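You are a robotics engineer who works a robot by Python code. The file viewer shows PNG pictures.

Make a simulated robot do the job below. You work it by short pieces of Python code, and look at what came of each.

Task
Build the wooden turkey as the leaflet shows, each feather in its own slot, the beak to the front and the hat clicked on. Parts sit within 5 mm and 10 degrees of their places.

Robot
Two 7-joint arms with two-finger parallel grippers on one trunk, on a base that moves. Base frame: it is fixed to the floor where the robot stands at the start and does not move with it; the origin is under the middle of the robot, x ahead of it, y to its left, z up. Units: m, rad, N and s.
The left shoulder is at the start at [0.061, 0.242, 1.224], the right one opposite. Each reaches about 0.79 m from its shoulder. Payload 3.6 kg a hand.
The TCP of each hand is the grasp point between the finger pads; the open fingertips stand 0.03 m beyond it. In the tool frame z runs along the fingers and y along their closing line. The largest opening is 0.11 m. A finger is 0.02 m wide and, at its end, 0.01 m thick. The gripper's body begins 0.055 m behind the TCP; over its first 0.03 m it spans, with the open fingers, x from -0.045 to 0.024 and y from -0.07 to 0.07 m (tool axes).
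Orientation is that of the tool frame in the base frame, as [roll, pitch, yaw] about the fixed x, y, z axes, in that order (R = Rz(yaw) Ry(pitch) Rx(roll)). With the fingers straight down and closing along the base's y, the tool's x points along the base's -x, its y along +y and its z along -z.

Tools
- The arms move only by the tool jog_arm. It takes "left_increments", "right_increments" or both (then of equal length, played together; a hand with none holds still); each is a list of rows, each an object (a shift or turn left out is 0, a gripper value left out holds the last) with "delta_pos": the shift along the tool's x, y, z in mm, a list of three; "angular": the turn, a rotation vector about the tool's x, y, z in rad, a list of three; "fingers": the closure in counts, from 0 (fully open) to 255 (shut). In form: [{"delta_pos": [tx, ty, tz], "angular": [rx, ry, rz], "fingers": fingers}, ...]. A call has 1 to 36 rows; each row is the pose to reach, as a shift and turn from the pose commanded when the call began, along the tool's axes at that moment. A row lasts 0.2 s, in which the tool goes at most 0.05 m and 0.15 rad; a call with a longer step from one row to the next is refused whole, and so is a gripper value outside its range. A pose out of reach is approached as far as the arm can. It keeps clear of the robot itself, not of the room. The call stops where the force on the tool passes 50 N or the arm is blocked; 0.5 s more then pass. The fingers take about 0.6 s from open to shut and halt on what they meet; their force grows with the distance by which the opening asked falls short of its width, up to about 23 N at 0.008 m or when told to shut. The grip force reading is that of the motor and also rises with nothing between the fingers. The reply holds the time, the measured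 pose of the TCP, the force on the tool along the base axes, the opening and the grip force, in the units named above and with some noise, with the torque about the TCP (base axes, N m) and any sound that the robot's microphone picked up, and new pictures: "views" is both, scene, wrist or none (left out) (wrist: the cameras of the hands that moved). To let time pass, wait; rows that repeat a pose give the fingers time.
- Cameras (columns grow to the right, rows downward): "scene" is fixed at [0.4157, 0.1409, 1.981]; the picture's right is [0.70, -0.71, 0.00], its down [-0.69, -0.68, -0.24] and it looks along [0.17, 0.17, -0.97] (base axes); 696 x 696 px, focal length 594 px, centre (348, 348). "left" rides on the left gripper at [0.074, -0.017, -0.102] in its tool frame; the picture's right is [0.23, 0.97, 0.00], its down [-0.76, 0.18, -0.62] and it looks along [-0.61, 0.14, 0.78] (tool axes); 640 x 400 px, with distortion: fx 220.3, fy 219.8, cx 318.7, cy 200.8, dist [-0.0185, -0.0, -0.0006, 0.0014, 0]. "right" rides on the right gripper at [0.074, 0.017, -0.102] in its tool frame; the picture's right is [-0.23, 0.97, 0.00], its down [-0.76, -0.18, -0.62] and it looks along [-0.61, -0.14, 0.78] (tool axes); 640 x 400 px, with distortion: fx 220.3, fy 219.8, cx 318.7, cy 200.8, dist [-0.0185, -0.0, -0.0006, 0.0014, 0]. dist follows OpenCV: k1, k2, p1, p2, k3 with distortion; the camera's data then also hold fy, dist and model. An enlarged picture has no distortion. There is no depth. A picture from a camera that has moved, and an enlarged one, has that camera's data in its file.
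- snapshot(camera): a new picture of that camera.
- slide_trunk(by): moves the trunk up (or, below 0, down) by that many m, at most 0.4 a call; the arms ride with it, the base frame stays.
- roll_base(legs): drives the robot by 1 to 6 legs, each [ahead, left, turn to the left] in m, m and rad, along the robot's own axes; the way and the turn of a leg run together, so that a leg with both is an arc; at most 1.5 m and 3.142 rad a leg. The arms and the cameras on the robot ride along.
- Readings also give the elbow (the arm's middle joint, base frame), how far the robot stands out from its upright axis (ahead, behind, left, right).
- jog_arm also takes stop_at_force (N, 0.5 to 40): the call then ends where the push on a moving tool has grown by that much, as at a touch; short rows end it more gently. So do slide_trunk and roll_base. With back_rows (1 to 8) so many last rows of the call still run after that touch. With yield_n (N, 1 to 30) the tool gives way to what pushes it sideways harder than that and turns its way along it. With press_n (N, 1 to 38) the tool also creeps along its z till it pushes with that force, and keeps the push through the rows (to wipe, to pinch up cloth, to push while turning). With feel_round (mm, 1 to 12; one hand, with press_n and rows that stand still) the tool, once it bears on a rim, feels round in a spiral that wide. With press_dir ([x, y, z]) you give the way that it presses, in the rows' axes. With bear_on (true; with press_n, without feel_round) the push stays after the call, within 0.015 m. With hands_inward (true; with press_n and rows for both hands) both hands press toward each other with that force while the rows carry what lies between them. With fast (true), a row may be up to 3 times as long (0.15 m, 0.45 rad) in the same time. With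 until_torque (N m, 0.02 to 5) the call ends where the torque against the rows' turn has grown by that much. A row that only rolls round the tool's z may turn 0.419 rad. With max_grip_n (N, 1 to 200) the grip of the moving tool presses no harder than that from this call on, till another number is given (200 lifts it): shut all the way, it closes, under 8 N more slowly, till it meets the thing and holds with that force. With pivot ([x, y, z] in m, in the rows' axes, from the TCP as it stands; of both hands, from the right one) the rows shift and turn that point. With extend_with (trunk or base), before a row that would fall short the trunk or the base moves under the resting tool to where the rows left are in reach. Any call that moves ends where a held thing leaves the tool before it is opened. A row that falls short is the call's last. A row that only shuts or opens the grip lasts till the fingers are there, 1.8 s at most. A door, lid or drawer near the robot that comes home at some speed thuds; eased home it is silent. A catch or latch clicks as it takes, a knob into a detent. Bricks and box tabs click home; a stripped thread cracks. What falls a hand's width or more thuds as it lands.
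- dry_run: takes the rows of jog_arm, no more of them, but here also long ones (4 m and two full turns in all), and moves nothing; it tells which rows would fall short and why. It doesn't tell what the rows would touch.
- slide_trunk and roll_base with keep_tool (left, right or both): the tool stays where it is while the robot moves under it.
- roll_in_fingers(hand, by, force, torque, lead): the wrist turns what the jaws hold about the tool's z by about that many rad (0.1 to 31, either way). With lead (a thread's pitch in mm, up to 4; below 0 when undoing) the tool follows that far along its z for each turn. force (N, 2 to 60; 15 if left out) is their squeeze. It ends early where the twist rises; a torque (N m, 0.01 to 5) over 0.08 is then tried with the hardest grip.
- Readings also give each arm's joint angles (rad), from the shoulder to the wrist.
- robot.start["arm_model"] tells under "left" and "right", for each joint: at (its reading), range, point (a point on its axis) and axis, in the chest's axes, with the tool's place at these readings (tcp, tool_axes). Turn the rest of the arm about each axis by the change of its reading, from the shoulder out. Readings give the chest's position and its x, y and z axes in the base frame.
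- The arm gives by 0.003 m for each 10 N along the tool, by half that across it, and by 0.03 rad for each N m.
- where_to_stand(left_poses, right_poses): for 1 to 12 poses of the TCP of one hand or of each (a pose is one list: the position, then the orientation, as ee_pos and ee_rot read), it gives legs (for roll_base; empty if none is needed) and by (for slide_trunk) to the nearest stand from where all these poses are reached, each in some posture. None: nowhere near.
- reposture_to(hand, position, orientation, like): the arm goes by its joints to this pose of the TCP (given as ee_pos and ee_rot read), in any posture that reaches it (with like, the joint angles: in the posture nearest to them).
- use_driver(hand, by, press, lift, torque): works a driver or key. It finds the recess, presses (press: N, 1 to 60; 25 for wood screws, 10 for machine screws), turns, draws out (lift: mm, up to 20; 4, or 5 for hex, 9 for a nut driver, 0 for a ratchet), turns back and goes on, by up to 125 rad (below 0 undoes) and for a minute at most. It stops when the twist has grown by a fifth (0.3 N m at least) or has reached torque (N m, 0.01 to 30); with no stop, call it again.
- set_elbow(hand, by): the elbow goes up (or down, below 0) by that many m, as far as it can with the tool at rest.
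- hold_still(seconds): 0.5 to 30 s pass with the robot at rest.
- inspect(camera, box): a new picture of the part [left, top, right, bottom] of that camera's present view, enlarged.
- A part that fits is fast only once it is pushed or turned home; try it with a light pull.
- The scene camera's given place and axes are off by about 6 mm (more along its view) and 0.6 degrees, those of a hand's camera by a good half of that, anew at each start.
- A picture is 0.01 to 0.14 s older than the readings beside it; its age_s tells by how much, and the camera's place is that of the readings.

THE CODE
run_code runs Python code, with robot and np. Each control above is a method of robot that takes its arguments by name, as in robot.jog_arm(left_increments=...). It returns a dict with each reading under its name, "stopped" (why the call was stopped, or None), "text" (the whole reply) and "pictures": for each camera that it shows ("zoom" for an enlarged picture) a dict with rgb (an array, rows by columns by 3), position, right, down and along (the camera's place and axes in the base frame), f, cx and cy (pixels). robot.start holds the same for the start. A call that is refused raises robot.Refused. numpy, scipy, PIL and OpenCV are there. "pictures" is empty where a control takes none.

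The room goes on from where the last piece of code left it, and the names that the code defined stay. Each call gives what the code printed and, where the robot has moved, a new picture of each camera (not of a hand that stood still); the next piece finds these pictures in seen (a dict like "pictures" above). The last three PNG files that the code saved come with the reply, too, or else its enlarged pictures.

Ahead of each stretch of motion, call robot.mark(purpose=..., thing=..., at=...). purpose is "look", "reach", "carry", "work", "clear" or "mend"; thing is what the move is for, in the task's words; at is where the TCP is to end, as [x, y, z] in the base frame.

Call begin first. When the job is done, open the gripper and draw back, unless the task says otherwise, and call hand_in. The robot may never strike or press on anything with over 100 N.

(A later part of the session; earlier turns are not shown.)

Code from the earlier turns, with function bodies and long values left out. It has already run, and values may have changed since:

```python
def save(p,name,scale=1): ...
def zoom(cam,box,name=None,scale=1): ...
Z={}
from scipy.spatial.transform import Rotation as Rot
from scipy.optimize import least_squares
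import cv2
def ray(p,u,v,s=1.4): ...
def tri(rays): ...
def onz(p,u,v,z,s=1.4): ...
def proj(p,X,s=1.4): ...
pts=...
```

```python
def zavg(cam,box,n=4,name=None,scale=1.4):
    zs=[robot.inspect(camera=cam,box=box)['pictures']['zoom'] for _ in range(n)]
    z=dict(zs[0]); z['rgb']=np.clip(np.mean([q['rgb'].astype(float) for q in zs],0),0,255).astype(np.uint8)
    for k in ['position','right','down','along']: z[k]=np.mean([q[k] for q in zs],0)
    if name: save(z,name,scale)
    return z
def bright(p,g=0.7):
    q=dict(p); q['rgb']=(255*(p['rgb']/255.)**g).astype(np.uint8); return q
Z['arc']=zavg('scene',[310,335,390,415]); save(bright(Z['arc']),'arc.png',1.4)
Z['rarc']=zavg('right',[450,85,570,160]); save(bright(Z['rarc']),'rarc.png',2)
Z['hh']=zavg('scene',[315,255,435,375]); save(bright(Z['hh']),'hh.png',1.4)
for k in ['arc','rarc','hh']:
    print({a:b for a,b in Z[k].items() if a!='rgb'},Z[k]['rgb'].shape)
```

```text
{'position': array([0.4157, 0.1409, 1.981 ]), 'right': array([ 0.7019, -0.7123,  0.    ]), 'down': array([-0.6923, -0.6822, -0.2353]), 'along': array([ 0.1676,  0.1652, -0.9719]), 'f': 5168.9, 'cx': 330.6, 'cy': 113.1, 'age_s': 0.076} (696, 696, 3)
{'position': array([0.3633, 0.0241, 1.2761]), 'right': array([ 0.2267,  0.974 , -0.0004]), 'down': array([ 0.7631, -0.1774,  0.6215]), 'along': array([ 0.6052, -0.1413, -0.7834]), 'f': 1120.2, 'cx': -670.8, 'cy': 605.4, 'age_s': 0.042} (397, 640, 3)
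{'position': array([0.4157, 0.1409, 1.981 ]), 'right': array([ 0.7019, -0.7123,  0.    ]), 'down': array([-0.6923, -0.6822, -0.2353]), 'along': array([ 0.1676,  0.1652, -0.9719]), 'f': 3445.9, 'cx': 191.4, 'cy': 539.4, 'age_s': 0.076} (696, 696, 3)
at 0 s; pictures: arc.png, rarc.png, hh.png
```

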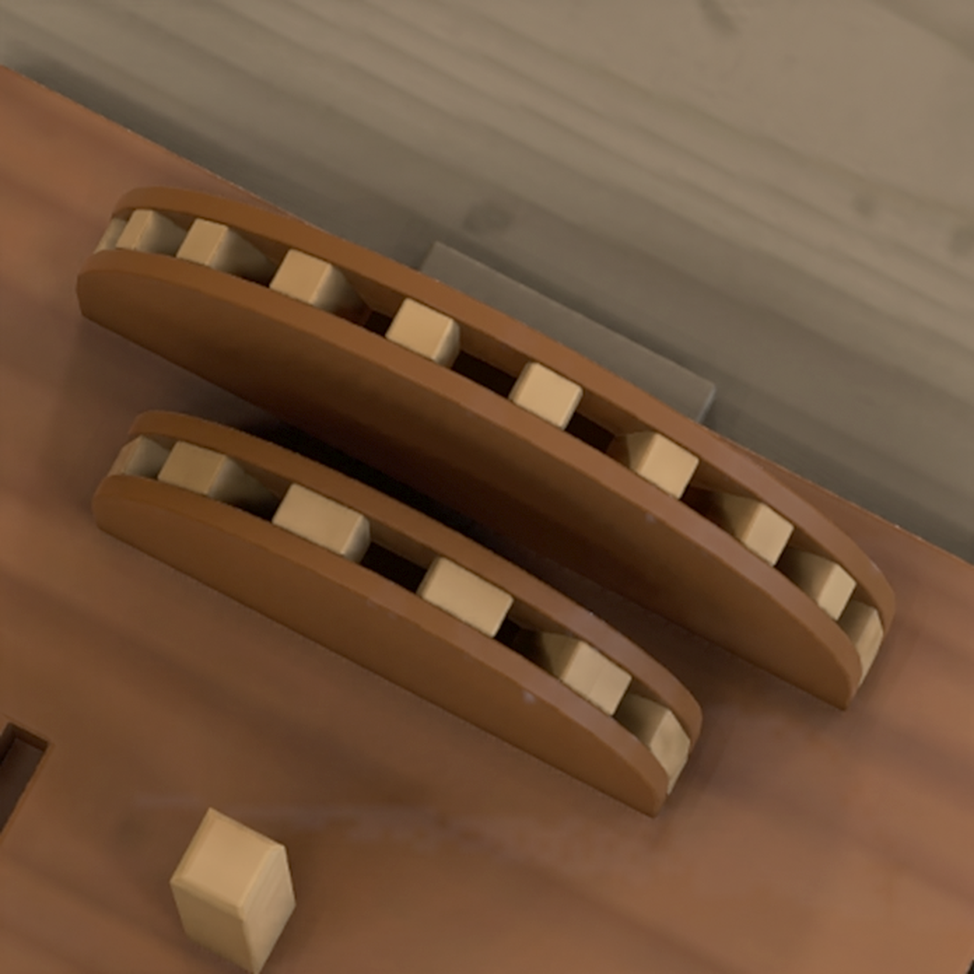

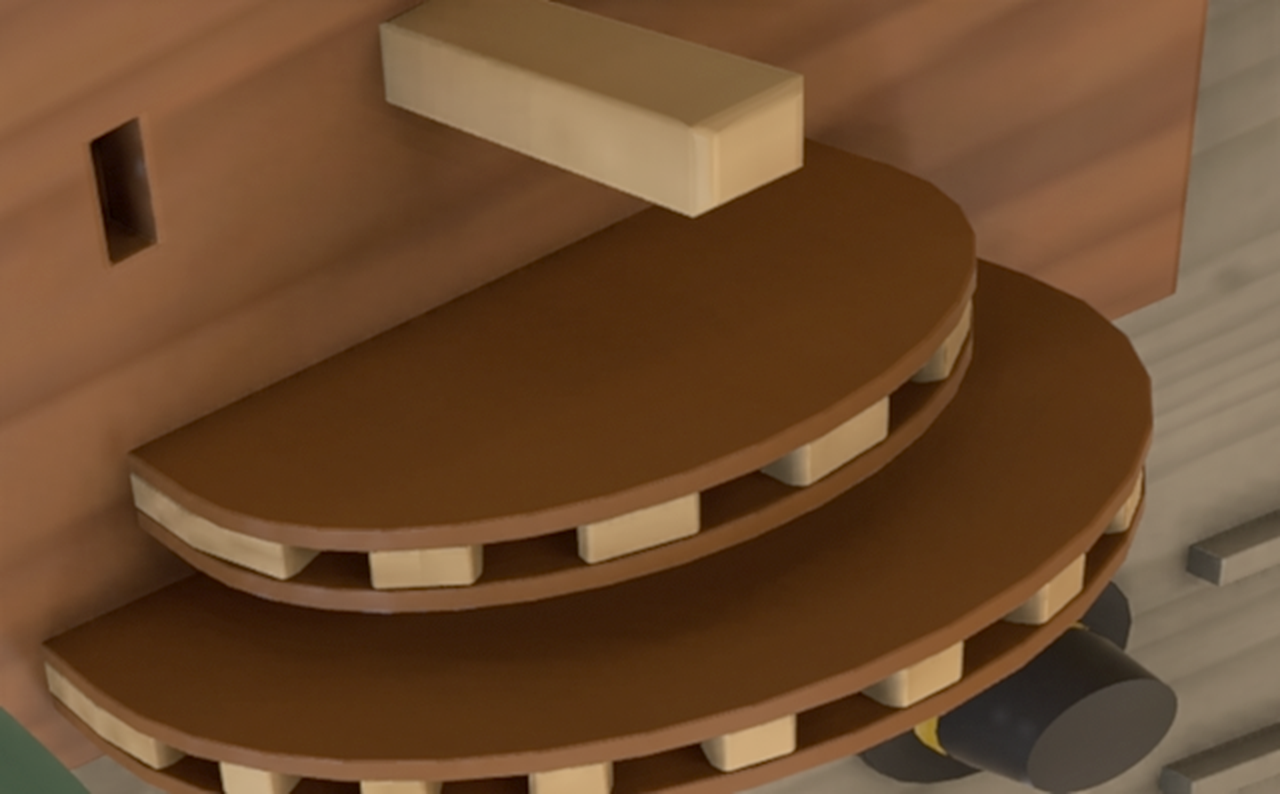

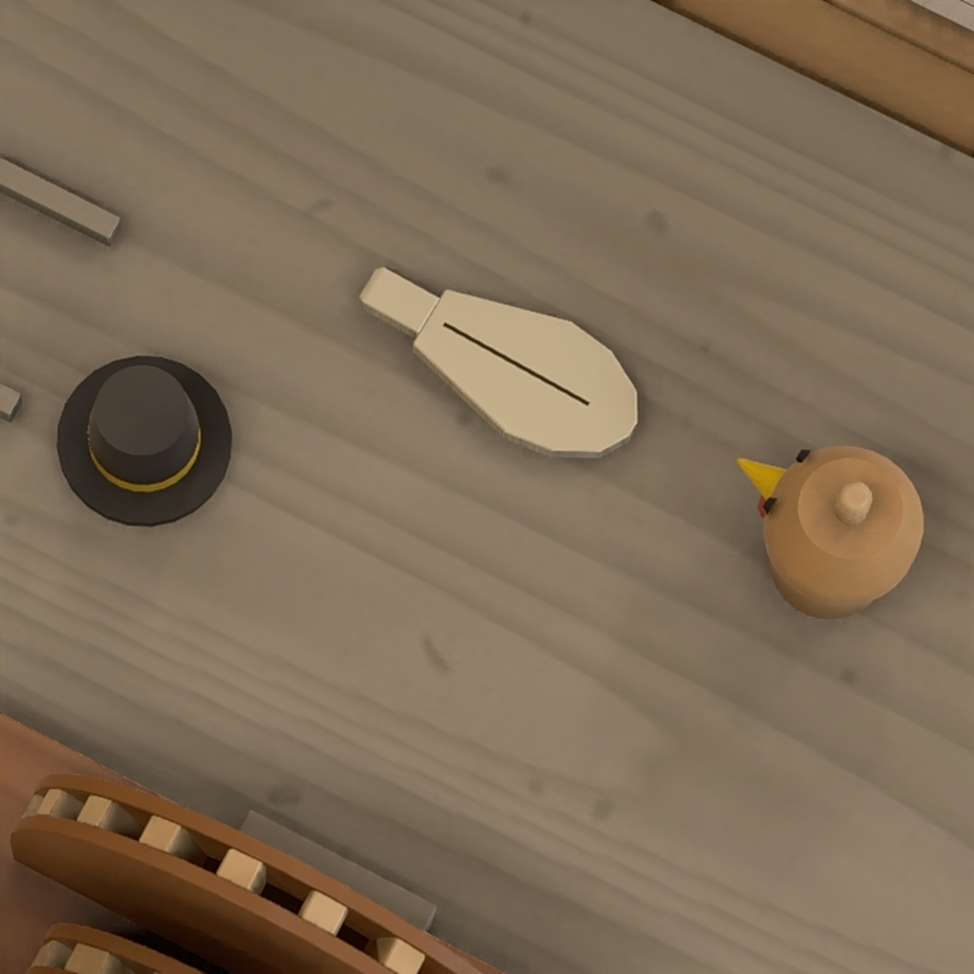

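```python
def Rz(a): return Rot.from_euler('z',a).as_matrix()
def corr(p,dp,dr):
    q=dict(p); R=Rot.from_rotvec(dr).as_matrix()
    q['position']=np.array(p['position'])+dp
    for k in ['right','down','along']: q[k]=R@np.array(p[k])
    return q
names=['x','y','z','psi','a','b','xs','ys','xp','hp','wp','xb','Rb','zb','db','xf','Rf','zf','df','tb','ybb','yfb']
x0=[0.52,0.275,0.903,0.3,0.07,0.1,-0.03,0.042,-0.03,0.068,0.006,0.05,0.065,0.01,0.314,0.02,0.05,0.01,0.52,0.007,0.065,0.05]
def model(m):
    P={'A':(m['a'],m['b'],0),'B':(m['a'],-m['b'],0),'C':(-m['a'],-m['b'],0),'D':(-m['a'],m['b'],0),
       'sl':(m['xs'],m['ys'],0),'sr':(m['xs'],-m['ys'],0),'post':(m['xp'],0,m['hp']),
       'pbFR':(m['xp']-m['wp'],-m['wp'],0),'pbBR':(m['xp']+m['wp'],-m['wp'],0),
       'bR':(m['xb']-m['tb'],-m['ybb'],0),'bL':(m['xb']-m['tb'],m['ybb'],0),'fR':(m['xf']-m['tb'],-m['yfb'],0),'fL':(m['xf']-m['tb'],m['yfb'],0)}
    for k in np.arange(-3.5,4):
        P['b%.1f'%k]=(m['xb'],m['Rb']*np.sin(k*m['db']),m['zb']+m['Rb']*np.cos(k*m['db']))
    for k in np.arange(-1.5,2):
        P['f%.1f'%k]=(m['xf'],m['Rf']*np.sin(k*m['df']),m['zf']+m['Rf']*np.cos(k*m['df']))
    R=Rz(m['psi']);o=np.array([m['x'],m['y'],m['z']])
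    return {k:o+R@np.array(v) for k,v in P.items()}
obs=[('stand','scene',1.4,{'A':(266,101),'B':(925,440),'C':(683,910),'D':(15,553),'sl':(277,522),'sr':(559,671),'post':(409,562)}),
('arc','scene',1.4,{'b3.5':(137,230),'b2.5':(203,243),'b1.5':(300,278),'b0.5':(420,329),'b-0.5':(546,394),'b-1.5':(664,464),'b-2.5':(768,533),'b-3.5':(836,591),'f1.5':(193,467),'f0.5':(317,520),'f-0.5':(465,597),'f-1.5':(596,679),'bR':(846,710),'bL':(85,317),'fR':(654,817),'fL':(100,529),'post':(228,862)}),
('rarc','right',2,{'f-1.5':(424,569),'f-0.5':(643,529),'f0.5':(848,441),'f1.5':(958,345),'b-1.5':(570,782),'b-0.5':(757,743),'b0.5':(935,672),'b1.5':(1066,588),'b2.5':(1135,497),'fR':(130,452),'bR':(44,644),'pbFR':(380,25),'pbBR':(386,102),'post':(757,146),'sr':(124,191),'A':(1175,293)}),
('rs','right',1.4,{'D':(688,33),'A':(655,340),'C':(196,294),'sl':(526,208),'sr':(331,306)}),
('ls','left',1.4,{'D':(540,120),'A':(584,358),'sl':(431,204),'post':(299,290),'fL':(466,281),'bL':(512,322),'f-0.5':(310,380),'f0.5':(361,377),'f1.5':(414,358)})]
def res(x):
    m=dict(zip(names,x)); P=model(m); r=[]
    cc={c:x[len(names)+6*i:len(names)+6*i+6] for i,c in enumerate(['scene','left','right'])}
    for zn,c,s,o in obs:
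        p=corr(Z[zn],cc[c][:3],cc[c][3:])
        for k,uv in o.items(): r+=list((proj(p,P[k],s)[0]-uv)/1.5)
    for c,sg in [('scene',1),('left',0.55),('right',0.55)]:
        r+=list(cc[c][:3]/(0.004*sg))+list(cc[c][3:]/(0.006*sg))
    return np.array(r)
sol=least_squares(res,np.r_[x0,np.zeros(18)],x_scale=0.01)
M=dict(zip(names,sol.x)); print({k:round(v,4) for k,v in M.items()}); print(np.degrees([M['psi'],M['db'],M['df']]))
print(sol.x[len(names):].reshape(3,6)); print(np.round(sol.fun[:-18],1)); 
sd=np.sqrt(np.diag(np.linalg.inv(sol.jac.T@sol.jac)));print(dict(zip(names,np.round(sd,4))))
SC=sol.x[len(names):len(names)+6]
```

```text
{'x': np.float64(0.5153), 'y': np.float64(0.2714), 'z': np.float64(0.9127), 'psi': np.float64(0.2933), 'a': np.float64(0.0684), 'b': np.float64(0.0982), 'xs': np.float64(-0.0296), 'ys': np.float64(0.0416), 'xp': np.float64(-0.0294), 'hp': np.float64(0.0649), 'wp': np.float64(0.006), 'xb': np.float64(0.0476), 'Rb': np.float64(0.0641), 'zb': np.float64(0.0182), 'db': np.float64(0.3148), 'xf': np.float64(0.0201), 'Rf': np.float64(0.0469), 'zf': np.float64(0.0174), 'df': np.float64(0.5107), 'tb': np.float64(0.0069), 'ybb': np.float64(0.0646), 'yfb': np.float64(0.0469)}
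[16.8062 18.036  29.261 ]
[[ 0.0002 -0.0012  0.0038 -0.0002  0.0068  0.0003]
 [-0.     -0.0021 -0.0009 -0.0026  0.0024 -0.0005]
 [-0.      0.0025 -0.0002  0.0015  0.0065 -0.0003]]
[ 0.2  1.6 -1.   0.9  0.5 -0.  -0.2  0.5 -0.4  0.9 -0.4  0.7 -0.6  0.6 -1.3  0.2 -0.7 -0.3  0.  -1.  -0.5  0.   0.3  0.4  2.   1.  -0.7  0.6 -0.1  0.6  0.2
  0.2  1.  -0.9  1.1 -0.9 -0.4 -1.8 -0.7 -0.3  0.  -0.7  0.5 -0.4  1.1 -0.6 -0.9  0.8  1.  -0.6  1.3 -0.3 -1.   1.   0.7 -5.5  1.5  1.7  2.  -0.1 -1.5  1.7
 -1.5  0.1 -1.2 -0.4 -0.8 -0.  -1.3 -1.4 -0.2 -0.7  0.5 -0.  -0.8  1.7  0.1  0.2  0.6  1.6  1.  -0.5  0.1 -0.4  0.3  1.   0.3  1.5  0.6  0.9 -0.7  0.5  0.6
  0.8  1.1 -0.1 -0.2  1.3 -1.1 -1.8 -0.6 -0.9 -0.  -0.3  0.7  0.  -0.   0. ]
{'x': np.float64(0.0021), 'y': np.float64(0.0017), 'z': np.float64(0.0032), 'psi': np.float64(0.0027), 'a': np.float64(0.0004), 'b': np.float64(0.0005), 'xs': np.float64(0.0003), 'ys': np.float64(0.0003), 'xp': np.float64(0.0003), 'hp': np.float64(0.0006), 'wp': np.float64(0.0001), 'xb': np.float64(0.0003), 'Rb': np.float64(0.0005), 'zb': np.float64(0.0006), 'db': np.float64(0.0025), 'xf': np.float64(0.0002), 'Rf': np.float64(0.0007), 'zf': np.float64(0.0009), 'df': np.float64(0.009), 'tb': np.float64(0.0002), 'ybb': np.float64(0.0004), 'yfb': np.float64(0.0003)}
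at 0 s; pictures: none, as the robot has not moved
```

```python
CC={c:sol.x[len(names)+6*i:len(names)+6*i+6] for i,c in enumerate(['scene','left','right'])}
def cs(p,c='scene'): return corr(p,CC[c][:3],CC[c][3:])
# heights of feathers (ends of the drawn line), rails, mat
for nm,a,b in [('red1 line top',(727,720),(233,269)),('red1 line bot',(627,903),(222,150)),('yel line top',(593,647),(337,267)),('yel line bot',(493,821),(334,148)),('blue top',(345,511),(531,260)),('blue bot',(244,681),(548,141)),('rail end',(710,883),(183,181)),('rail end2',(771,773),(193,248))]:
    print(nm,tri([ray(cs(Z['L']),*a),ray(cs(Z['lf'],'left'),*b)]))
Z['f1']=zavg('scene',[215,310,315,410]); save(bright(Z['f1']),'f1.png',1.4)
Z['wing']=zavg('scene',[475,315,595,435]); save(bright(Z['wing']),'wing.png',1.4)
Z['body']=zavg('scene',[505,415,575,485]); save(bright(Z['body']),'body.png',1.4)
```

```text
red1 line top (array([0.5041, 0.4195, 0.9068]), [2.0, 2.0])
red1 line bot (array([0.425 , 0.3961, 0.9042]), [0.4, 0.4])
yel line top (array([0.4875, 0.4814, 0.9063]), [0.9, 0.9])
yel line bot (array([0.4101, 0.4582, 0.9031]), [1.1, 1.1])
blue top (array([0.4559, 0.5976, 0.9043]), [0.4, 0.4])
blue bot (array([0.3787, 0.574 , 0.9017]), [0.5, 0.5])
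rail end (array([0.4535, 0.3786, 0.8988]), [1.4, 1.4])
rail end2 (array([0.5019, 0.3933, 0.896 ]), [2.4, 2.4])
at 0 s; pictures: f1.png, wing.png, body.png
```

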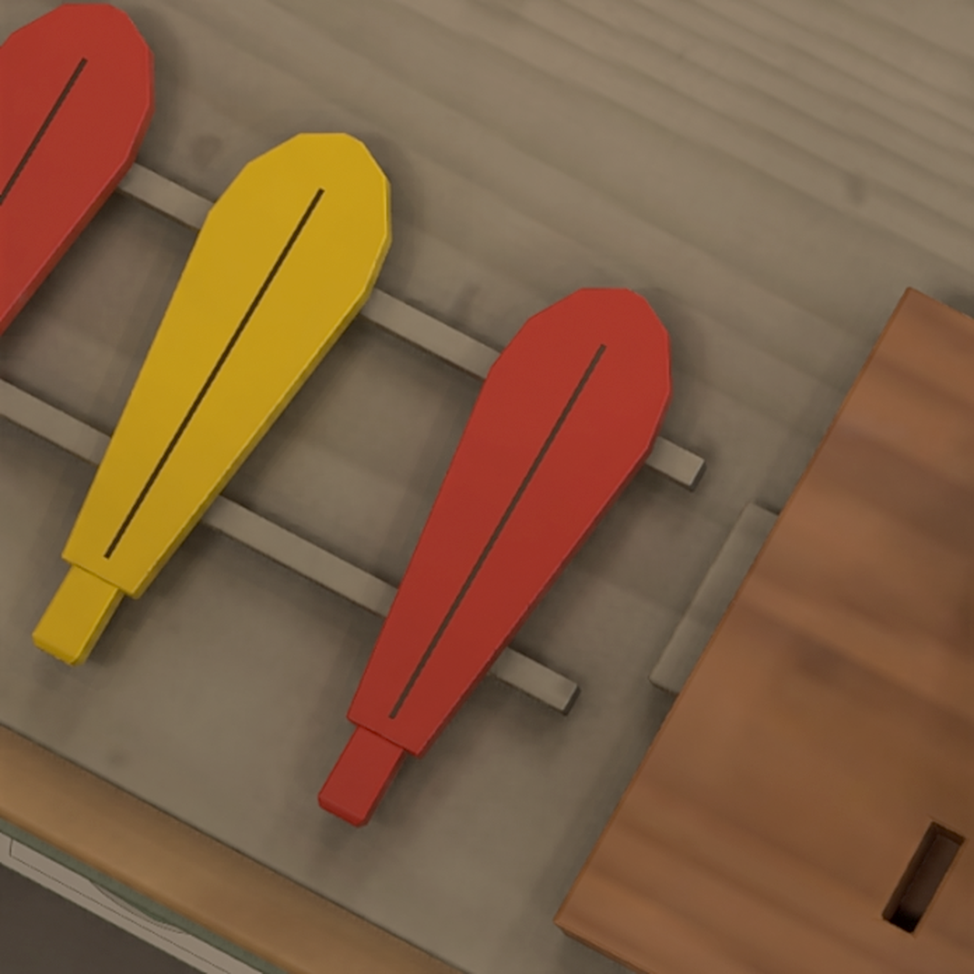

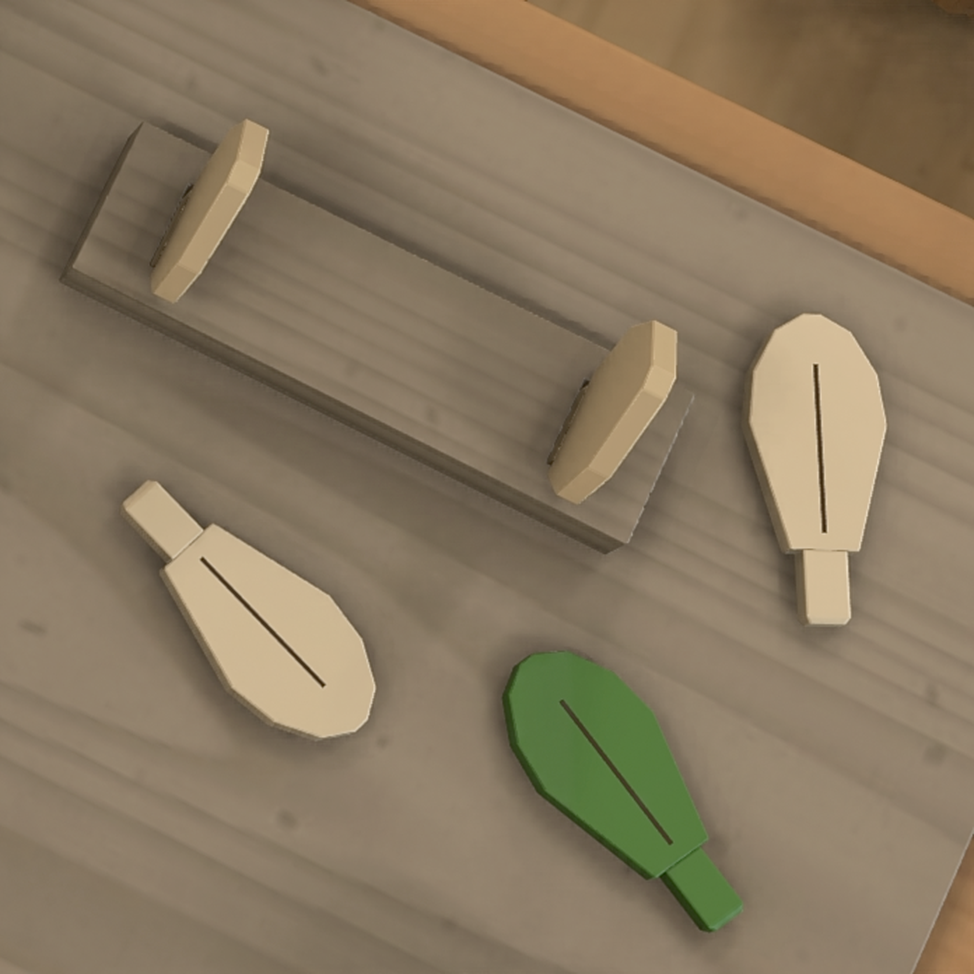

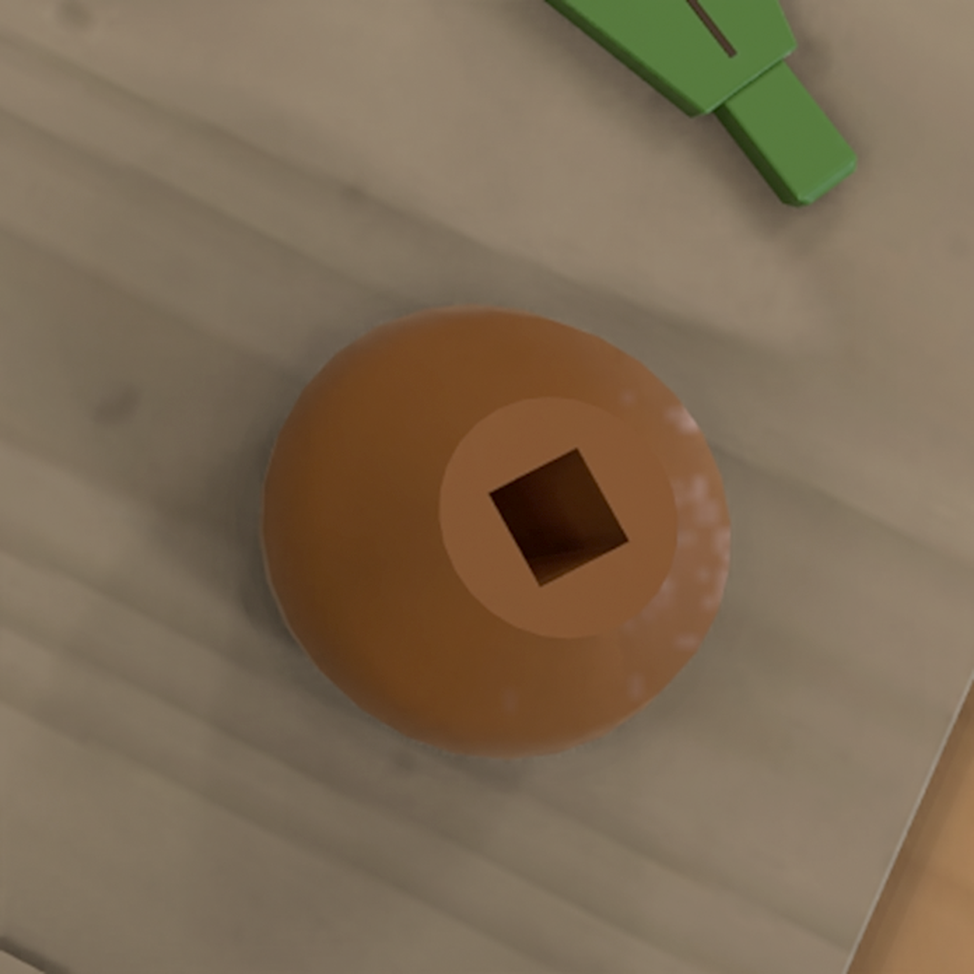

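```python
def outline(p,z,l0,l1,pts):
    p=cs(p); a=onz(p,*l0,z); b=onz(p,*l1,z); e=(b-a)/np.linalg.norm(b-a); n=np.array([-e[1],e[0],0])
    print('line len',np.linalg.norm(b-a)*1000)
    for q in pts:
        X=onz(p,*q,z)-a; print(q,np.round([X@e*1000,X@n*1000],1))
outline(Z['f1'],0.905,(107,557),(322,189),[(33,635),(72,660),(72,563),(120,590),(62,555),(133,596),(209,212),(247,163),(299,134),(345,134),(373,151),(388,182),(389,238),(366,297)])
outline(Z['wing'],0.899,(824,532),(815,364),[(806,622),(849,622),(802,550),(848,550),(789,549),(860,550),(749,420),(886,421),(757,365),(877,372),(779,326),(851,332),(805,314),(822,315)])
S0=np.array([M['x'],M['y'],M['z']]); RS=Rz(M['psi'])
def toS(X): return RS.T@(np.array(X)-S0)
for nm,zn,uv,z in [('body','body',(558,517),0.945),('wingL','wing',(232,178),0.95),('wingR','wing',(650,385),0.95),('head','hh',(853,497),0.945),('hat','hh',(142,408),0.92),('cream1','hh',(588,403),0.899),('cream2','wing',(324,685),0.899),('cream3','wing',(815,364),0.899),('green2','wing',(561,700),0.899),('green1','R',(220,337),0.899),('far red','L',(419,122),0.905),('near yel','L',(218,451),0.905),('near red','L',(727,720),0.905),('far yel','L',(802,313),0.905)]:
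    X=onz(cs(Z[zn]),*uv,z); print(nm,X,toS(X))
for uv in [(93,326),(206,152),(644,367),(556,575)]:
    X=onz(cs(robot.start['pictures']['scene']),*uv,0.887,s=1); print('table',X,toS(X))
for uv,z in [((328,206),0.89),((514,296),0.89),((362,59),1.1),((596,165),1.1)]:
    X=onz(cs(robot.start['pictures']['scene']),*uv,z,s=1); print('leaflet',X,toS(X))
```

```text
line len 81.93500014155457
(33, 635) [-19.6   4.8]
(72, 660) [-20.3  -4.2]
(72, 563) [-4.1  5.3]
(120, 590) [-4.4 -5.4]
(62, 555) [-3.7  7.8]
(133, 596) [-4.2 -8.2]
(209, 212) [67.8 17. ]
(247, 163) [79.7 15.5]
(299, 134) [89.4  9.5]
(345, 134) [93.6  1.6]
(373, 151) [93.1 -4.9]
(388, 182) [ 89.1 -10.6]
(389, 238) [ 79.5 -16.3]
(366, 297) [ 67.2 -18.3]
line len 39.19295064236362
(806, 622) [-20.9   5.2]
(849, 622) [-20.6  -4.6]
(802, 550) [-4.3  5.2]
(848, 550) [-4.  -5.2]
(789, 549) [-4.2  8.2]
(860, 550) [-3.9 -8. ]
(749, 420) [25.5 15.8]
(886, 421) [ 26.4 -15.5]
(757, 365) [38.5 13.3]
(877, 372) [ 37.8 -14.1]
(779, 326) [47.9  7.8]
(851, 332) [47.  -8.7]
(805, 314) [50.9  1.7]
(822, 315) [50.8 -2.2]
body [ 0.6948 -0.0557  0.945 ] [ 0.0772 -0.3651  0.0323]
wingL [0.7975 0.1305 0.95  ] [ 0.2294 -0.2165  0.0373]
wingR [0.8263 0.0345 0.95  ] [ 0.2292 -0.3167  0.0373]
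head [0.7222 0.2644 0.945 ] [ 0.196  -0.0666  0.0323]
hat [0.6302 0.3989 0.92  ] [0.1469 0.0888 0.0073]
cream1 [0.7089 0.33   0.899 ] [ 0.2023  0.0001 -0.0137]
cream2 [0.7415 0.0371 0.899 ] [ 0.1488 -0.2897 -0.0137]
cream3 [0.8769 0.0055 0.899 ] [ 0.2692 -0.3591 -0.0137]
green2 [ 0.7765 -0.0033  0.899 ] [ 0.1706 -0.3385 -0.0137]
green1 [0.7055 0.1721 0.899 ] [ 0.1534 -0.1501 -0.0137]
far red [0.5941 0.7043 0.905 ] [ 0.2006  0.3916 -0.0077]
near yel [0.4364 0.6545 0.905 ] [ 0.0352  0.3895 -0.0077]
near red [0.5048 0.4219 0.905 ] [ 0.0334  0.1471 -0.0077]
far yel [0.6479 0.5259 0.905 ] [ 0.2005  0.2052 -0.0077]
table [0.285  0.7054 0.887 ] [-0.095   0.482  -0.0257]
table [0.6879 0.8264 0.887 ] [ 0.3256  0.4813 -0.0257]
table [ 0.9616 -0.0966  0.887 ] [ 0.3208 -0.4814 -0.0257]
table [ 0.5622 -0.2167  0.887 ] [-0.0962 -0.4809 -0.0257]
leaflet [0.7774 0.5597 0.89  ] [ 0.3343  0.2002 -0.0227]
leaflet [0.8953 0.1693 0.89  ] [ 0.3342 -0.2076 -0.0227]
leaflet [0.945  0.6332 1.1   ] [0.5159 0.222  0.1873]
leaflet [1.0694 0.216  1.1   ] [ 0.5144 -0.2132  0.1873]
at 0 s; pictures: none, as the robot has not moved
```

```python
Z['fing']=zavg('left',[380,160,500,260]); save(bright(Z['fing'],0.55),'fing.png',1.6)
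Z['fing2']=zavg('left',[130,120,260,230]); save(bright(Z['fing2'],0.55),'fing2.png',1.6)
Z['grip']=zavg('scene',[355,495,495,635]); save(bright(Z['grip'],0.7),'grip.png',1.4)
```

```text
at 0 s; pictures: fing.png, fing2.png, grip.png
```

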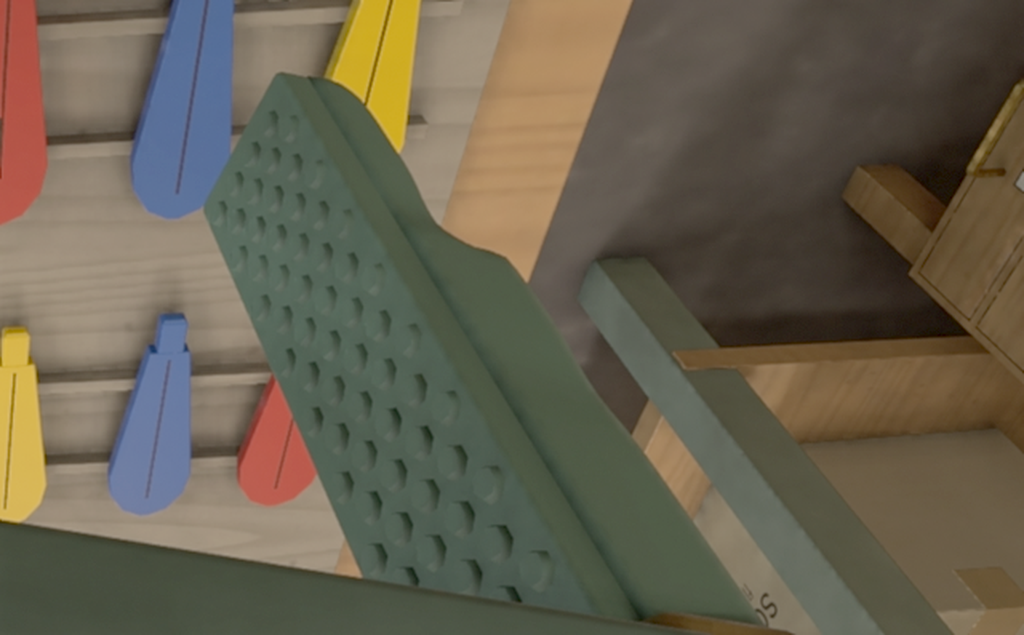

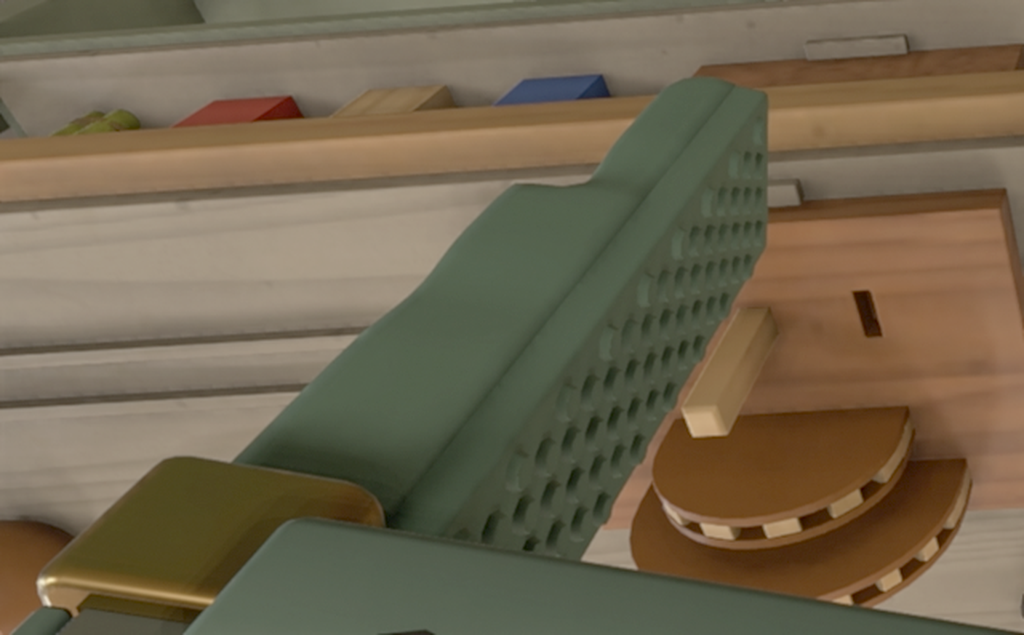

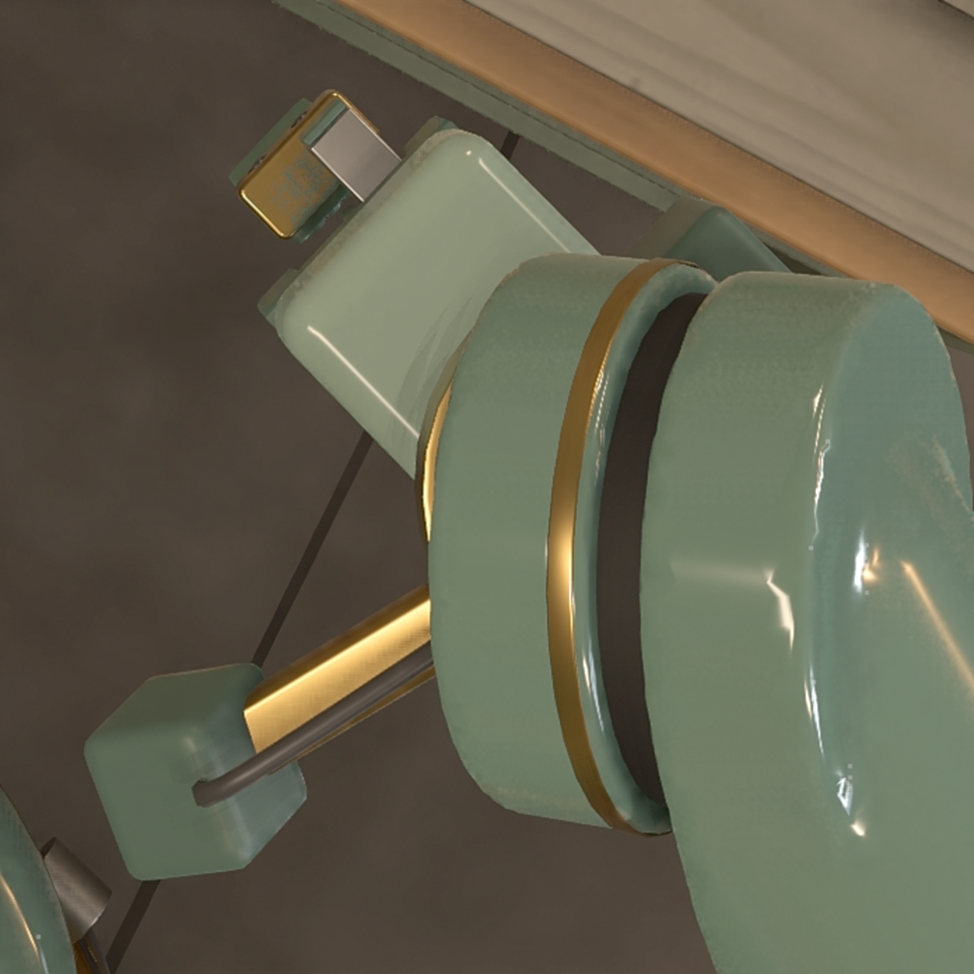

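```python
def Rof(e): return Rot.from_euler('xyz',e).as_matrix()
st=robot.start
RL=Rof(st['left_ee_rot']); PL=np.array(st['left_ee_pos'])
def toolray(p,u,v,s):
    o,d=ray(p,u,v,s); return RL.T@(o-PL),RL.T@d
def hit(o,d,ax,val): return o+d*(val-o[ax])/d[ax]
print('cam in tool',toolray(Z['fing'],0,0,1.6)[0], RL.T@np.array(Z['fing']['along']),RL.T@np.array(Z['fing']['right']))
for uv in [(275,73),(204,208),(364,577),(590,610),(430,345)]:
    print('pad+',uv,hit(*toolray(Z['fing'],*uv,1.6),1,0.055)*1000)
for uv in [(766,94),(766,248),(582,560),(440,535)]:
    print('pad-',uv,hit(*toolray(Z['fing2'],*uv,1.6),1,-0.055)*1000)
for uv in [(275,73),(310,77),(338,84),(365,108),(405,165),(440,225),(505,257),(590,385),(760,620)]:
    print('side+',uv,hit(*toolray(Z['fing'],*uv,1.6),0,0.010)*1000)
for uv in [(766,94),(733,85),(690,78),(660,97),(620,140),(590,181),(515,185),(410,295),(235,460)]:
    print('side-',uv,hit(*toolray(Z['fing2'],*uv,1.6),0,0.010)*1000)
import inspect as _i
print([a for a in dir(robot) if not a.startswith('_')])
```

```text
cam in tool [ 0.0736 -0.0193 -0.1032] [-0.606   0.1405  0.783 ] [0.2281 0.9737 0.0019]
pad+ (275, 73) [10.4575 55.     28.415 ]
pad+ (204, 208) [-8.0871 55.     27.8722]
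pad+ (364, 577) [ -8.1351  55.     -26.2923]
pad+ (590, 610) [ 10.8176  55.     -43.8028]
pad+ (430, 345) [ 10.2741  55.     -16.0072]
pad- (766, 94) [ 12.5773 -55.      24.6181]
pad- (766, 248) [ -6.4294 -55.      24.9863]
pad- (582, 560) [ -6.7636 -55.     -27.5577]
pad- (440, 535) [ 12.3465 -55.     -45.3787]
side+ (275, 73) [10.     55.5383 29.3688]
side+ (310, 77) [10.     60.0804 30.2486]
side+ (338, 84) [10.     63.4238 30.0136]
side+ (365, 108) [10.     65.0499 25.5915]
side+ (405, 165) [10.     65.4303 14.7246]
side+ (440, 225) [10.     64.9005  4.2564]
side+ (505, 257) [10.     70.3227  0.7989]
side+ (590, 385) [ 10.      69.9448 -17.0328]
side+ (760, 620) [ 10.      70.7275 -41.3249]
side- (766, 94) [ 10.     -56.5092  30.0181]
side- (733, 85) [ 10.     -60.1896  30.4748]
side- (690, 78) [ 10.     -64.596   29.9134]
side- (660, 97) [ 10.     -65.7151  23.945 ]
side- (620, 140) [ 10.     -65.7765  13.0248]
side- (590, 181) [ 10.     -65.216    4.1514]
side- (515, 185) [ 10.     -70.4444   0.8324]
side- (410, 295) [ 10.     -70.1094 -18.3976]
side- (235, 460) [ 10.     -70.6502 -39.5072]
['Refused', 'start']
at 0 s; pictures: none, as the robot has not moved
```

```python
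sp=cs(robot.start['pictures']['scene'])
for uv,z in [((265,533),0.15),((372,615),0.15),((372,660),0.15),((320,560),0.3),((350,590),0.3),((280,545),0.3)]:
    print(uv,onz(sp,*uv,z,s=1))
def T_(R,p):
    T=np.eye(4);T[:3,:3]=R;T[:3,3]=p;return T
TS=T_(RS,S0)
def pose6(T): return list(map(float,T[:3,3]))+list(map(float,Rot.from_matrix(T[:3,:3]).as_euler('xyz')))
def unit(v): v=np.array(v,float); return v/np.linalg.norm(v)
def Tfeather(o,a,n):
    a=unit(a);n=unit(n); return T_(np.c_[a,np.cross(n,a),n],o)   # x axis: toward tip, z: face normal
def Tgrasp(s,al,flip=False,depth=0.005):
    # tool in feather frame; pad centre line crosses mid-plane at s
    z=np.array([-np.sin(al),0,-np.cos(al)]); x=np.array([-np.cos(al),0,np.sin(al)])
    if flip: x=-x
    low=0.03*np.cos(al)+0.01*abs(np.sin(al))
    h=low-depth
    p=np.array([s+h*np.tan(al),0,h])
    return T_(np.c_[x,np.cross(z,x),z],p)
def Tslot(row,deg,out=0):
    th=np.radians(deg); e=np.array([0,np.sin(th),np.cos(th)])
    X,R,zc=(M['xb'],M['Rb']+0.001,M['zb']) if row=='b' else (M['xf'],M['Rf']+0.001,M['zf'])
    return TS@Tfeather(np.array([X,0,zc])+e*(R+out),e,[-1,0,0])
def Tlie(x,y,z,ang): return TS@Tfeather([x,y,z],[np.cos(ang),np.sin(ang),0],[0,0,1])
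G=Tgrasp(0.09,0)
Lp=[pose6(Tlie(-0.052,0.147,-0.01,0)@G),pose6(Tlie(-0.052,0.39,-0.01,0)@G),pose6(Tlie(0.115,0.39,-0.01,0)@G),pose6(Tlie(0.115,0.205,-0.01,0)@G)]+[pose6(Tslot('b',d)@G) for d in (72,36,0,-36,-72)]
r=robot.where_to_stand(left_poses=Lp); print(r['text'])
G2=Tgrasp(0.03,0); 
Rp=[pose6(Tlie(0.225,-0.37,-0.015,0.5)@G2),pose6(Tlie(0.2,0.04,-0.015,-1.6)@Tgrasp(0.03,0.5)),pose6(Tslot('f',60)@Tgrasp(0.03,0.5)),pose6(Tslot('f',-60)@Tgrasp(0.03,0.5)),pose6(Tslot('f',0)@G2)]
r=robot.where_to_stand(right_poses=Rp); print(r['text'])
r=robot.where_to_stand(left_poses=Lp,right_poses=Rp); print(r['text'])
```

```text
(265, 533) [0.1467 0.2311 0.15  ]
(372, 615) [ 0.2072 -0.1507  0.15  ]
(372, 660) [ 0.1224 -0.2327  0.15  ]
(320, 560) [0.2247 0.068  0.3   ]
(350, 590) [ 0.2275 -0.0424  0.3   ]
(280, 545) [0.1758 0.1722 0.3   ]
solution.py:74: UserWarning: Gimbal lock detected. Setting third angle to zero since it is not possible to uniquely determine all angles.
legs: [[0.075, 0.225, 0.0], [0.0, 0.0, -0.262]]
by: 0.0
legs: [[0.15, 0.0, 0.0], [0.0, 0.0, 1.047]]
by: 0.0
legs: None
by: None
at 0 s; pictures: scene
```

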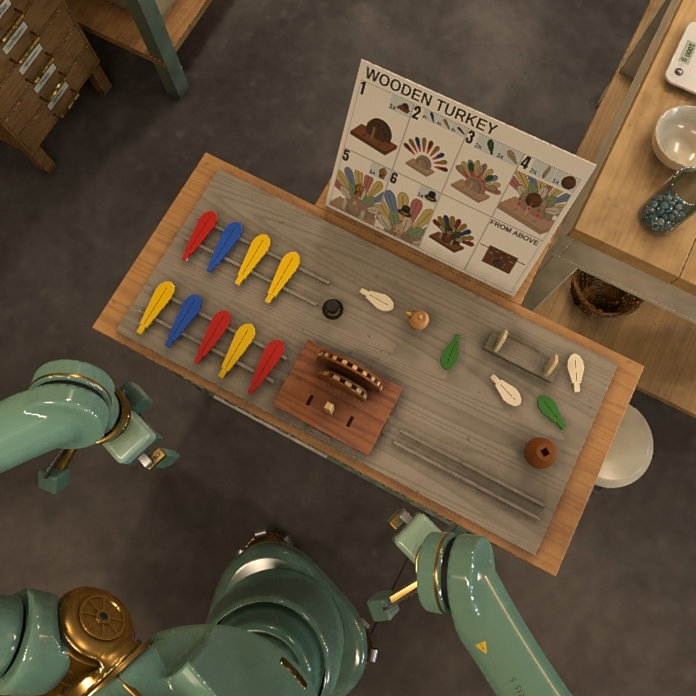

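```python
import warnings; warnings.filterwarnings('ignore')
AM=st['arm_model']
def skew(a): return np.array([[0,-a[2],a[1]],[a[2],0,-a[0]],[-a[1],a[0],0]])
class Arm:
    def __init__(s,h):
        m=AM[h]; s.q0=np.array(m['at']); s.lo,s.hi=np.array(m['range']).T; s.P=np.array(m['point']); s.A=np.array([unit(a) for a in m['axis']])
        s.K=[skew(a) for a in s.A]; s.K2=[k@k for k in s.K]
        R=np.array(m['tool_axes']).T; u,_,vt=np.linalg.svd(R); s.T0=T_(u@vt,m['tcp'])
    def fk(s,q,jac=False):
        R=np.eye(3);t=np.zeros(3);ps=[];ax=[]
        for i in range(7):
            ps.append(R@s.P[i]+t); ax.append(R@s.A[i])
            d=q[i]-s.q0[i]; Ri=np.eye(3)+np.sin(d)*s.K[i]+(1-np.cos(d))*s.K2[i]
            t=t+R@(s.P[i]-Ri@s.P[i]); R=R@Ri
        T=T_(R@s.T0[:3,:3],R@s.T0[:3,3]+t)
        if not jac: return T,np.array(ps)
        ps=np.array(ps);ax=np.array(ax)
        return T,np.r_[np.cross(ax,T[:3,3]-ps).T,ax.T],ps
    def ik(s,T,q,it=80,mar=0.05,null=0.05):
        q=q.copy(); mid=(s.lo+s.hi)/2; hw=(s.hi-s.lo)/2
        for k in range(it):
            Tc,J,_=s.fk(q,True); e=np.r_[T[:3,3]-Tc[:3,3],0.3*cv2.Rodrigues(T[:3,:3]@Tc[:3,:3].T)[0].ravel()]
            J=J*np.array([1,1,1,.3,.3,.3])[:,None]
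            if np.linalg.norm(e)<3e-4 and k>3: break
            Jp=J.T@np.linalg.inv(J@J.T+1e-4*np.eye(6)+0.05*(e@e)*np.eye(6))
            dq=Jp@e
            if k<it-15: dq+=(np.eye(7)-Jp@J)@(-null*((q-mid)/hw)**5)
            n=np.abs(dq).max()
            if n>0.4: dq*=0.4/n
            q=np.clip(q+dq,s.lo+mar,s.hi-mar)
        return q,np.linalg.norm(e)
ARM={h:Arm(h) for h in ('left','right')}
CH0=T_(np.array(st['chest axes']).T,st['chest position'])
for h in ARM:
    T,ps=ARM[h].fk(ARM[h].q0); print(h,(CH0@T)[:3,3],st[h+'_ee_pos']); print(np.linalg.norm(np.diff(np.r_[ps,[T[:3,3]]],axis=0),axis=1))
    print(ARM[h].fk(np.zeros(7)))
def chest(X,Y,hd,dz=0):
    p=TS@np.array([X,Y,0,1]); return T_(Rz(M['psi']+hd),[p[0],p[1],dz])@T_(np.eye(3),[0.003,0,0])@CH0
for by in (-0.1,):
    r=robot.dry_run(left_increments=[{'delta_pos':[-400,0,300]}]); print(r['text'])
```

```text
left [0.2764 0.3983 1.2137] [0.2791, 0.3987, 1.2121]
[0.068  0.0936 0.2203 0.0967 0.1958 0.055  0.135 ]
(array([[-1.    , -0.0001,  0.0003,  0.0198],
       [-0.0001,  1.    ,  0.0002,  0.2416],
       [-0.0003,  0.0002, -1.    , -0.7897],
       [ 0.    ,  0.    ,  0.    ,  1.    ]]), array([[ 0.0195,  0.1735,  0.0002],
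       [ 0.0195,  0.2415,  0.0003],
       [ 0.0195,  0.2415, -0.0933],
       [ 0.0488,  0.2416, -0.3117],
       [ 0.0196,  0.2416, -0.4039],
       [ 0.0197,  0.2416, -0.5997],
       [ 0.0198,  0.2416, -0.6547]]))
right [0.4348 0.0069 1.1752] [0.4355, 0.0068, 1.1736]
[0.068  0.0936 0.2204 0.0967 0.1958 0.055  0.1351]
(array([[-1.    ,  0.    ,  0.0004,  0.0198],
       [ 0.    ,  1.    ,  0.0002, -0.2417],
       [-0.0004,  0.0002, -1.    , -0.7899],
       [ 0.    ,  0.    ,  0.    ,  1.    ]]), array([[ 0.0195, -0.1739,  0.0002],
       [ 0.0195, -0.2419,  0.0002],
       [ 0.0196, -0.2419, -0.0934],
       [ 0.0488, -0.2417, -0.3118],
       [ 0.0197, -0.2417, -0.404 ],
       [ 0.0198, -0.2417, -0.5999],
       [ 0.0198, -0.2416, -0.6548]]))
left hand would fall short: row 1 (row 1: joint 1, 2 at its end (1 is at the shoulder); short by 0.105 m and 0.0 rad; the last pose is in reach with the trunk moved by -0.1 m; with extend_with the robot looks for a place from which the rows are in reach)
at 0 s; pictures: scene
```

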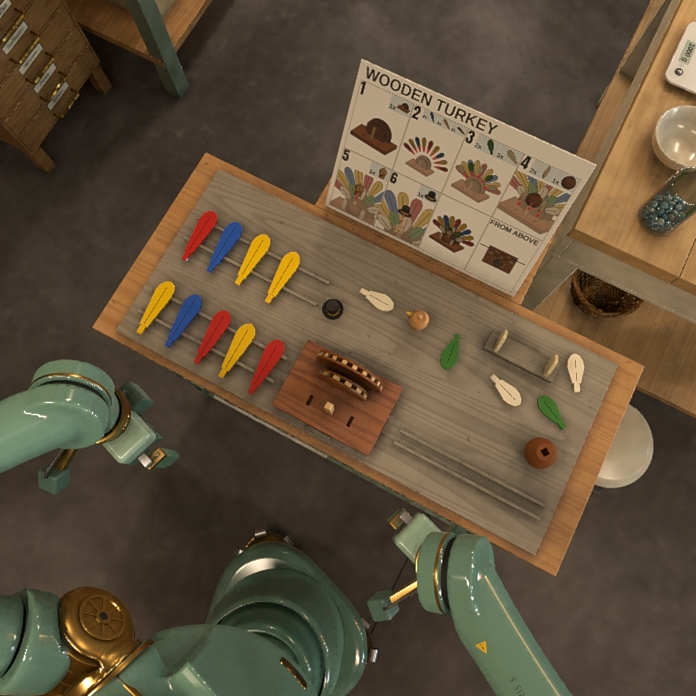

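```python
import time
rng=np.random.default_rng(0)
def sols(h,C,T,n=14):
    a=ARM[h]; Tc=np.linalg.inv(C)@T; out=[]
    for i in range(n):
        q=np.array([rng.uniform(0,2.2),rng.uniform(0,1.4),rng.uniform(-1.6,1.6),rng.uniform(0.8,2.2),rng.uniform(-2.5,2.5),rng.choice([-1,1])*rng.uniform(0.5,2.3),rng.uniform(-2.5,2.5)])
        q,e=a.ik(Tc,q,it=45)
        if e<1e-3: out.append(q)
    return out
def marg(h,q): a=ARM[h]; return np.minimum(q-a.lo,a.hi-q).min()
def elb(h,C,q): return toS((C@np.r_[ARM[h].fk(q)[1][3],1])[:3])
LT={'n1':Tlie(-0.052,0.147,-0.01,0)@G,'n5':Tlie(-0.052,0.39,-0.01,0)@G,'f4':Tlie(0.115,0.39,-0.01,0)@G,'f1':Tlie(0.115,0.205,-0.01,0)@G}
LT.update({'b%d'%d:Tslot('b',d)@G for d in (72,36,0,-36,-72)})
t=time.time()
C=chest(-0.45,0.0,0)
for k,T in LT.items():
    ss=sols('left',C,T,20); ss.sort(key=lambda q:-marg('left',q))
    print(k,len(ss))
    for sg in (1,-1):
        for q in [q for q in ss if q[5]*sg>0][:2]: print('    ',np.round(q,2),round(marg('left',q),2),elb('left',C,q))
print(time.time()-t)
```

```text
n1 5
     [ 1.18  0.54 -1.21  1.66 -2.7   2.08 -2.82] 0.17 [-0.1348  0.3782  0.1843]
     [ 0.87  0.34 -0.73  1.66  2.81  2.64  2.84] 0.05 [-0.1656  0.3276  0.1065]
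     [ 1.32  0.57 -1.41  1.66  1.87 -1.9   1.68] 0.85 [-0.1251  0.3859  0.2163]
     [ 1.19  0.54 -1.22  1.66  1.85 -2.07  1.72] 0.79 [-0.1345  0.3786  0.1854]
n5 12
     [ 0.85 -0.16  0.69  1.59  1.29  2.79  1.12] 0.07 [-0.1621  0.212   0.0952]
     [ 1.06 -0.33  1.03  1.59  1.32  2.32  1.28] 0.07 [-0.1328  0.164   0.1457]
     [ 1.29  1.07 -1.36  1.59  1.91 -1.72  1.04] 0.92 [-0.2246  0.5032  0.2497]
     [ 1.49  1.08 -1.63  1.59  1.94 -1.59  0.99] 0.92 [-0.2186  0.5041  0.2751]
f4 0
f1 14
     [ 1.39 -0.12  0.43  0.27  2.12  1.84  2.56] 0.23 [-0.0815  0.2182  0.2461]
     [ 1.41 -0.14  0.68  0.27  1.88  1.81  2.55] 0.23 [-0.0814  0.2159  0.2476]
     [ 1.55  0.06 -1.92  0.27  2.36 -1.61  0.68] 0.24 [-0.0781  0.234   0.2599]
     [ 1.39 -0.12  0.45  0.27  0.12 -1.84  0.58] 0.24 [-0.0816  0.2178  0.2457]
b72 12
     [ 0.24  0.53 -0.86  2.13  1.82  1.18 -0.87] 0.38 [-0.3342  0.382   0.0357]
     [ 0.27  0.56 -0.91  2.13  1.81  1.23 -0.86] 0.38 [-0.3256  0.3886  0.0409]
     [ 1.06  0.7  -1.81  2.13 -0.14 -1.93 -2.59] 0.38 [-0.1838  0.4226  0.1549]
     [-0.2  -0.24 -0.18  2.13 -0.31 -0.32  1.43] 0.16 [-0.4519  0.1632  0.0151]
b36 12
     [ 0.97  0.55 -1.51  2.24  1.8   2.   -1.72] 0.27 [-0.173   0.3801  0.1284]
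     [ 1.05  0.55 -1.59  2.24  1.8   2.06 -1.7 ] 0.27 [-0.1607  0.3804  0.1441]
     [ 0.79  0.52 -1.32  2.24 -0.17 -1.84  2.53] 0.27 [-0.2043  0.3738  0.0932]
     [-0.01 -0.12 -0.51  2.24 -0.6  -0.82  1.33] 0.27 [-0.3997  0.1907  0.0024]
b0 9
     [ 1.05  0.23 -1.51  2.08  0.14 -2.2   2.13] 0.43 [-0.1358  0.2842  0.1286]
     [ 0.35 -0.05 -0.91  2.08 -0.62 -1.37  1.2 ] 0.35 [-0.2967  0.204   0.0136]
b-36 7
     [ 0.95 -0.06 -1.5   1.73 -0.04 -2.08  1.45] 0.34 [-0.1555  0.1956  0.1053]
     [ 0.7  -0.1  -1.28  1.73 -0.4  -1.79  1.12] 0.3 [-0.2099  0.1826  0.0597]
b-72 8
     [ 1.13 -0.28 -1.88  1.32  1.93  2.17  2.95] 0.06 [-0.1443  0.129   0.1487]
     [ 1.13 -0.28 -1.88  1.32  1.93  2.17  2.95] 0.05 [-0.144   0.1287  0.1494]
     [ 0.84 -0.24 -1.56  1.32 -0.24 -1.89  0.92] 0.16 [-0.1908  0.1403  0.0892]
     [ 0.61 -0.27 -1.31  1.32 -0.65 -1.62  0.67] 0.13 [-0.2419  0.1323  0.0562]
2.6226720809936523
at 0 s; pictures: none, as the robot has not moved
```

```python
def baseT(X,Y,hd):
    p=TS@np.array([X,Y,0,1]); return T_(Rz(M['psi']+hd),[p[0],p[1],0])
B0=T_(Rz(-0.002),[-0.0029,-0.0003,0])
def okfrom(h,B,Ts,Bnow=None):
    Bnow=B0 if Bnow is None else Bnow
    r=robot.where_to_stand(**{h+'_poses':[pose6(Bnow@np.linalg.inv(B)@T) for T in Ts]})
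    return 'ok' if (r['legs']==[] and r['by']==0) else (r['legs'],r['by'])
GF=Tgrasp(0.09,0,True)
LT={'n1':Tlie(-0.052,0.147,-0.01,0)@GF,'n5':Tlie(-0.052,0.39,-0.01,0)@GF,'f4':Tlie(0.115,0.39,-0.01,0)@GF,'f1':Tlie(0.115,0.205,-0.01,0)@GF}
LT.update({'b%d'%d:Tslot('b',d)@GF for d in (72,54,36,0,-36,-54,-72)})
t=time.time()
for X,Y,hd in [(-0.41,0,0),(-0.41,-0.03,0)]:
    print(X,Y,hd,{k:okfrom('left',baseT(X,Y,hd),[T]) for k,T in LT.items()},time.time()-t)
```

```text
-0.41 0 0 {'n1': 'ok', 'n5': 'ok', 'f4': ([[0.075, 0.0, 0.0]], -0.1), 'f1': ([[0.075, 0.0, 0.0]], -0.1), 'b72': 'ok', 'b54': 'ok', 'b36': 'ok', 'b0': ([], 0.1), 'b-36': 'ok', 'b-54': 'ok', 'b-72': ([], -0.1)} 2.2207705974578857
-0.41 -0.03 0 {'n1': 'ok', 'n5': 'ok', 'f4': ([[0.075, 0.0, 0.0]], -0.1), 'f1': ([[0.075, 0.0, 0.0]], -0.1), 'b72': 'ok', 'b54': 'ok', 'b36': 'ok', 'b0': ([], 0.1), 'b-36': 'ok', 'b-54': 'ok', 'b-72': 'ok'} 4.357043981552124
at 0 s; pictures: scene
```

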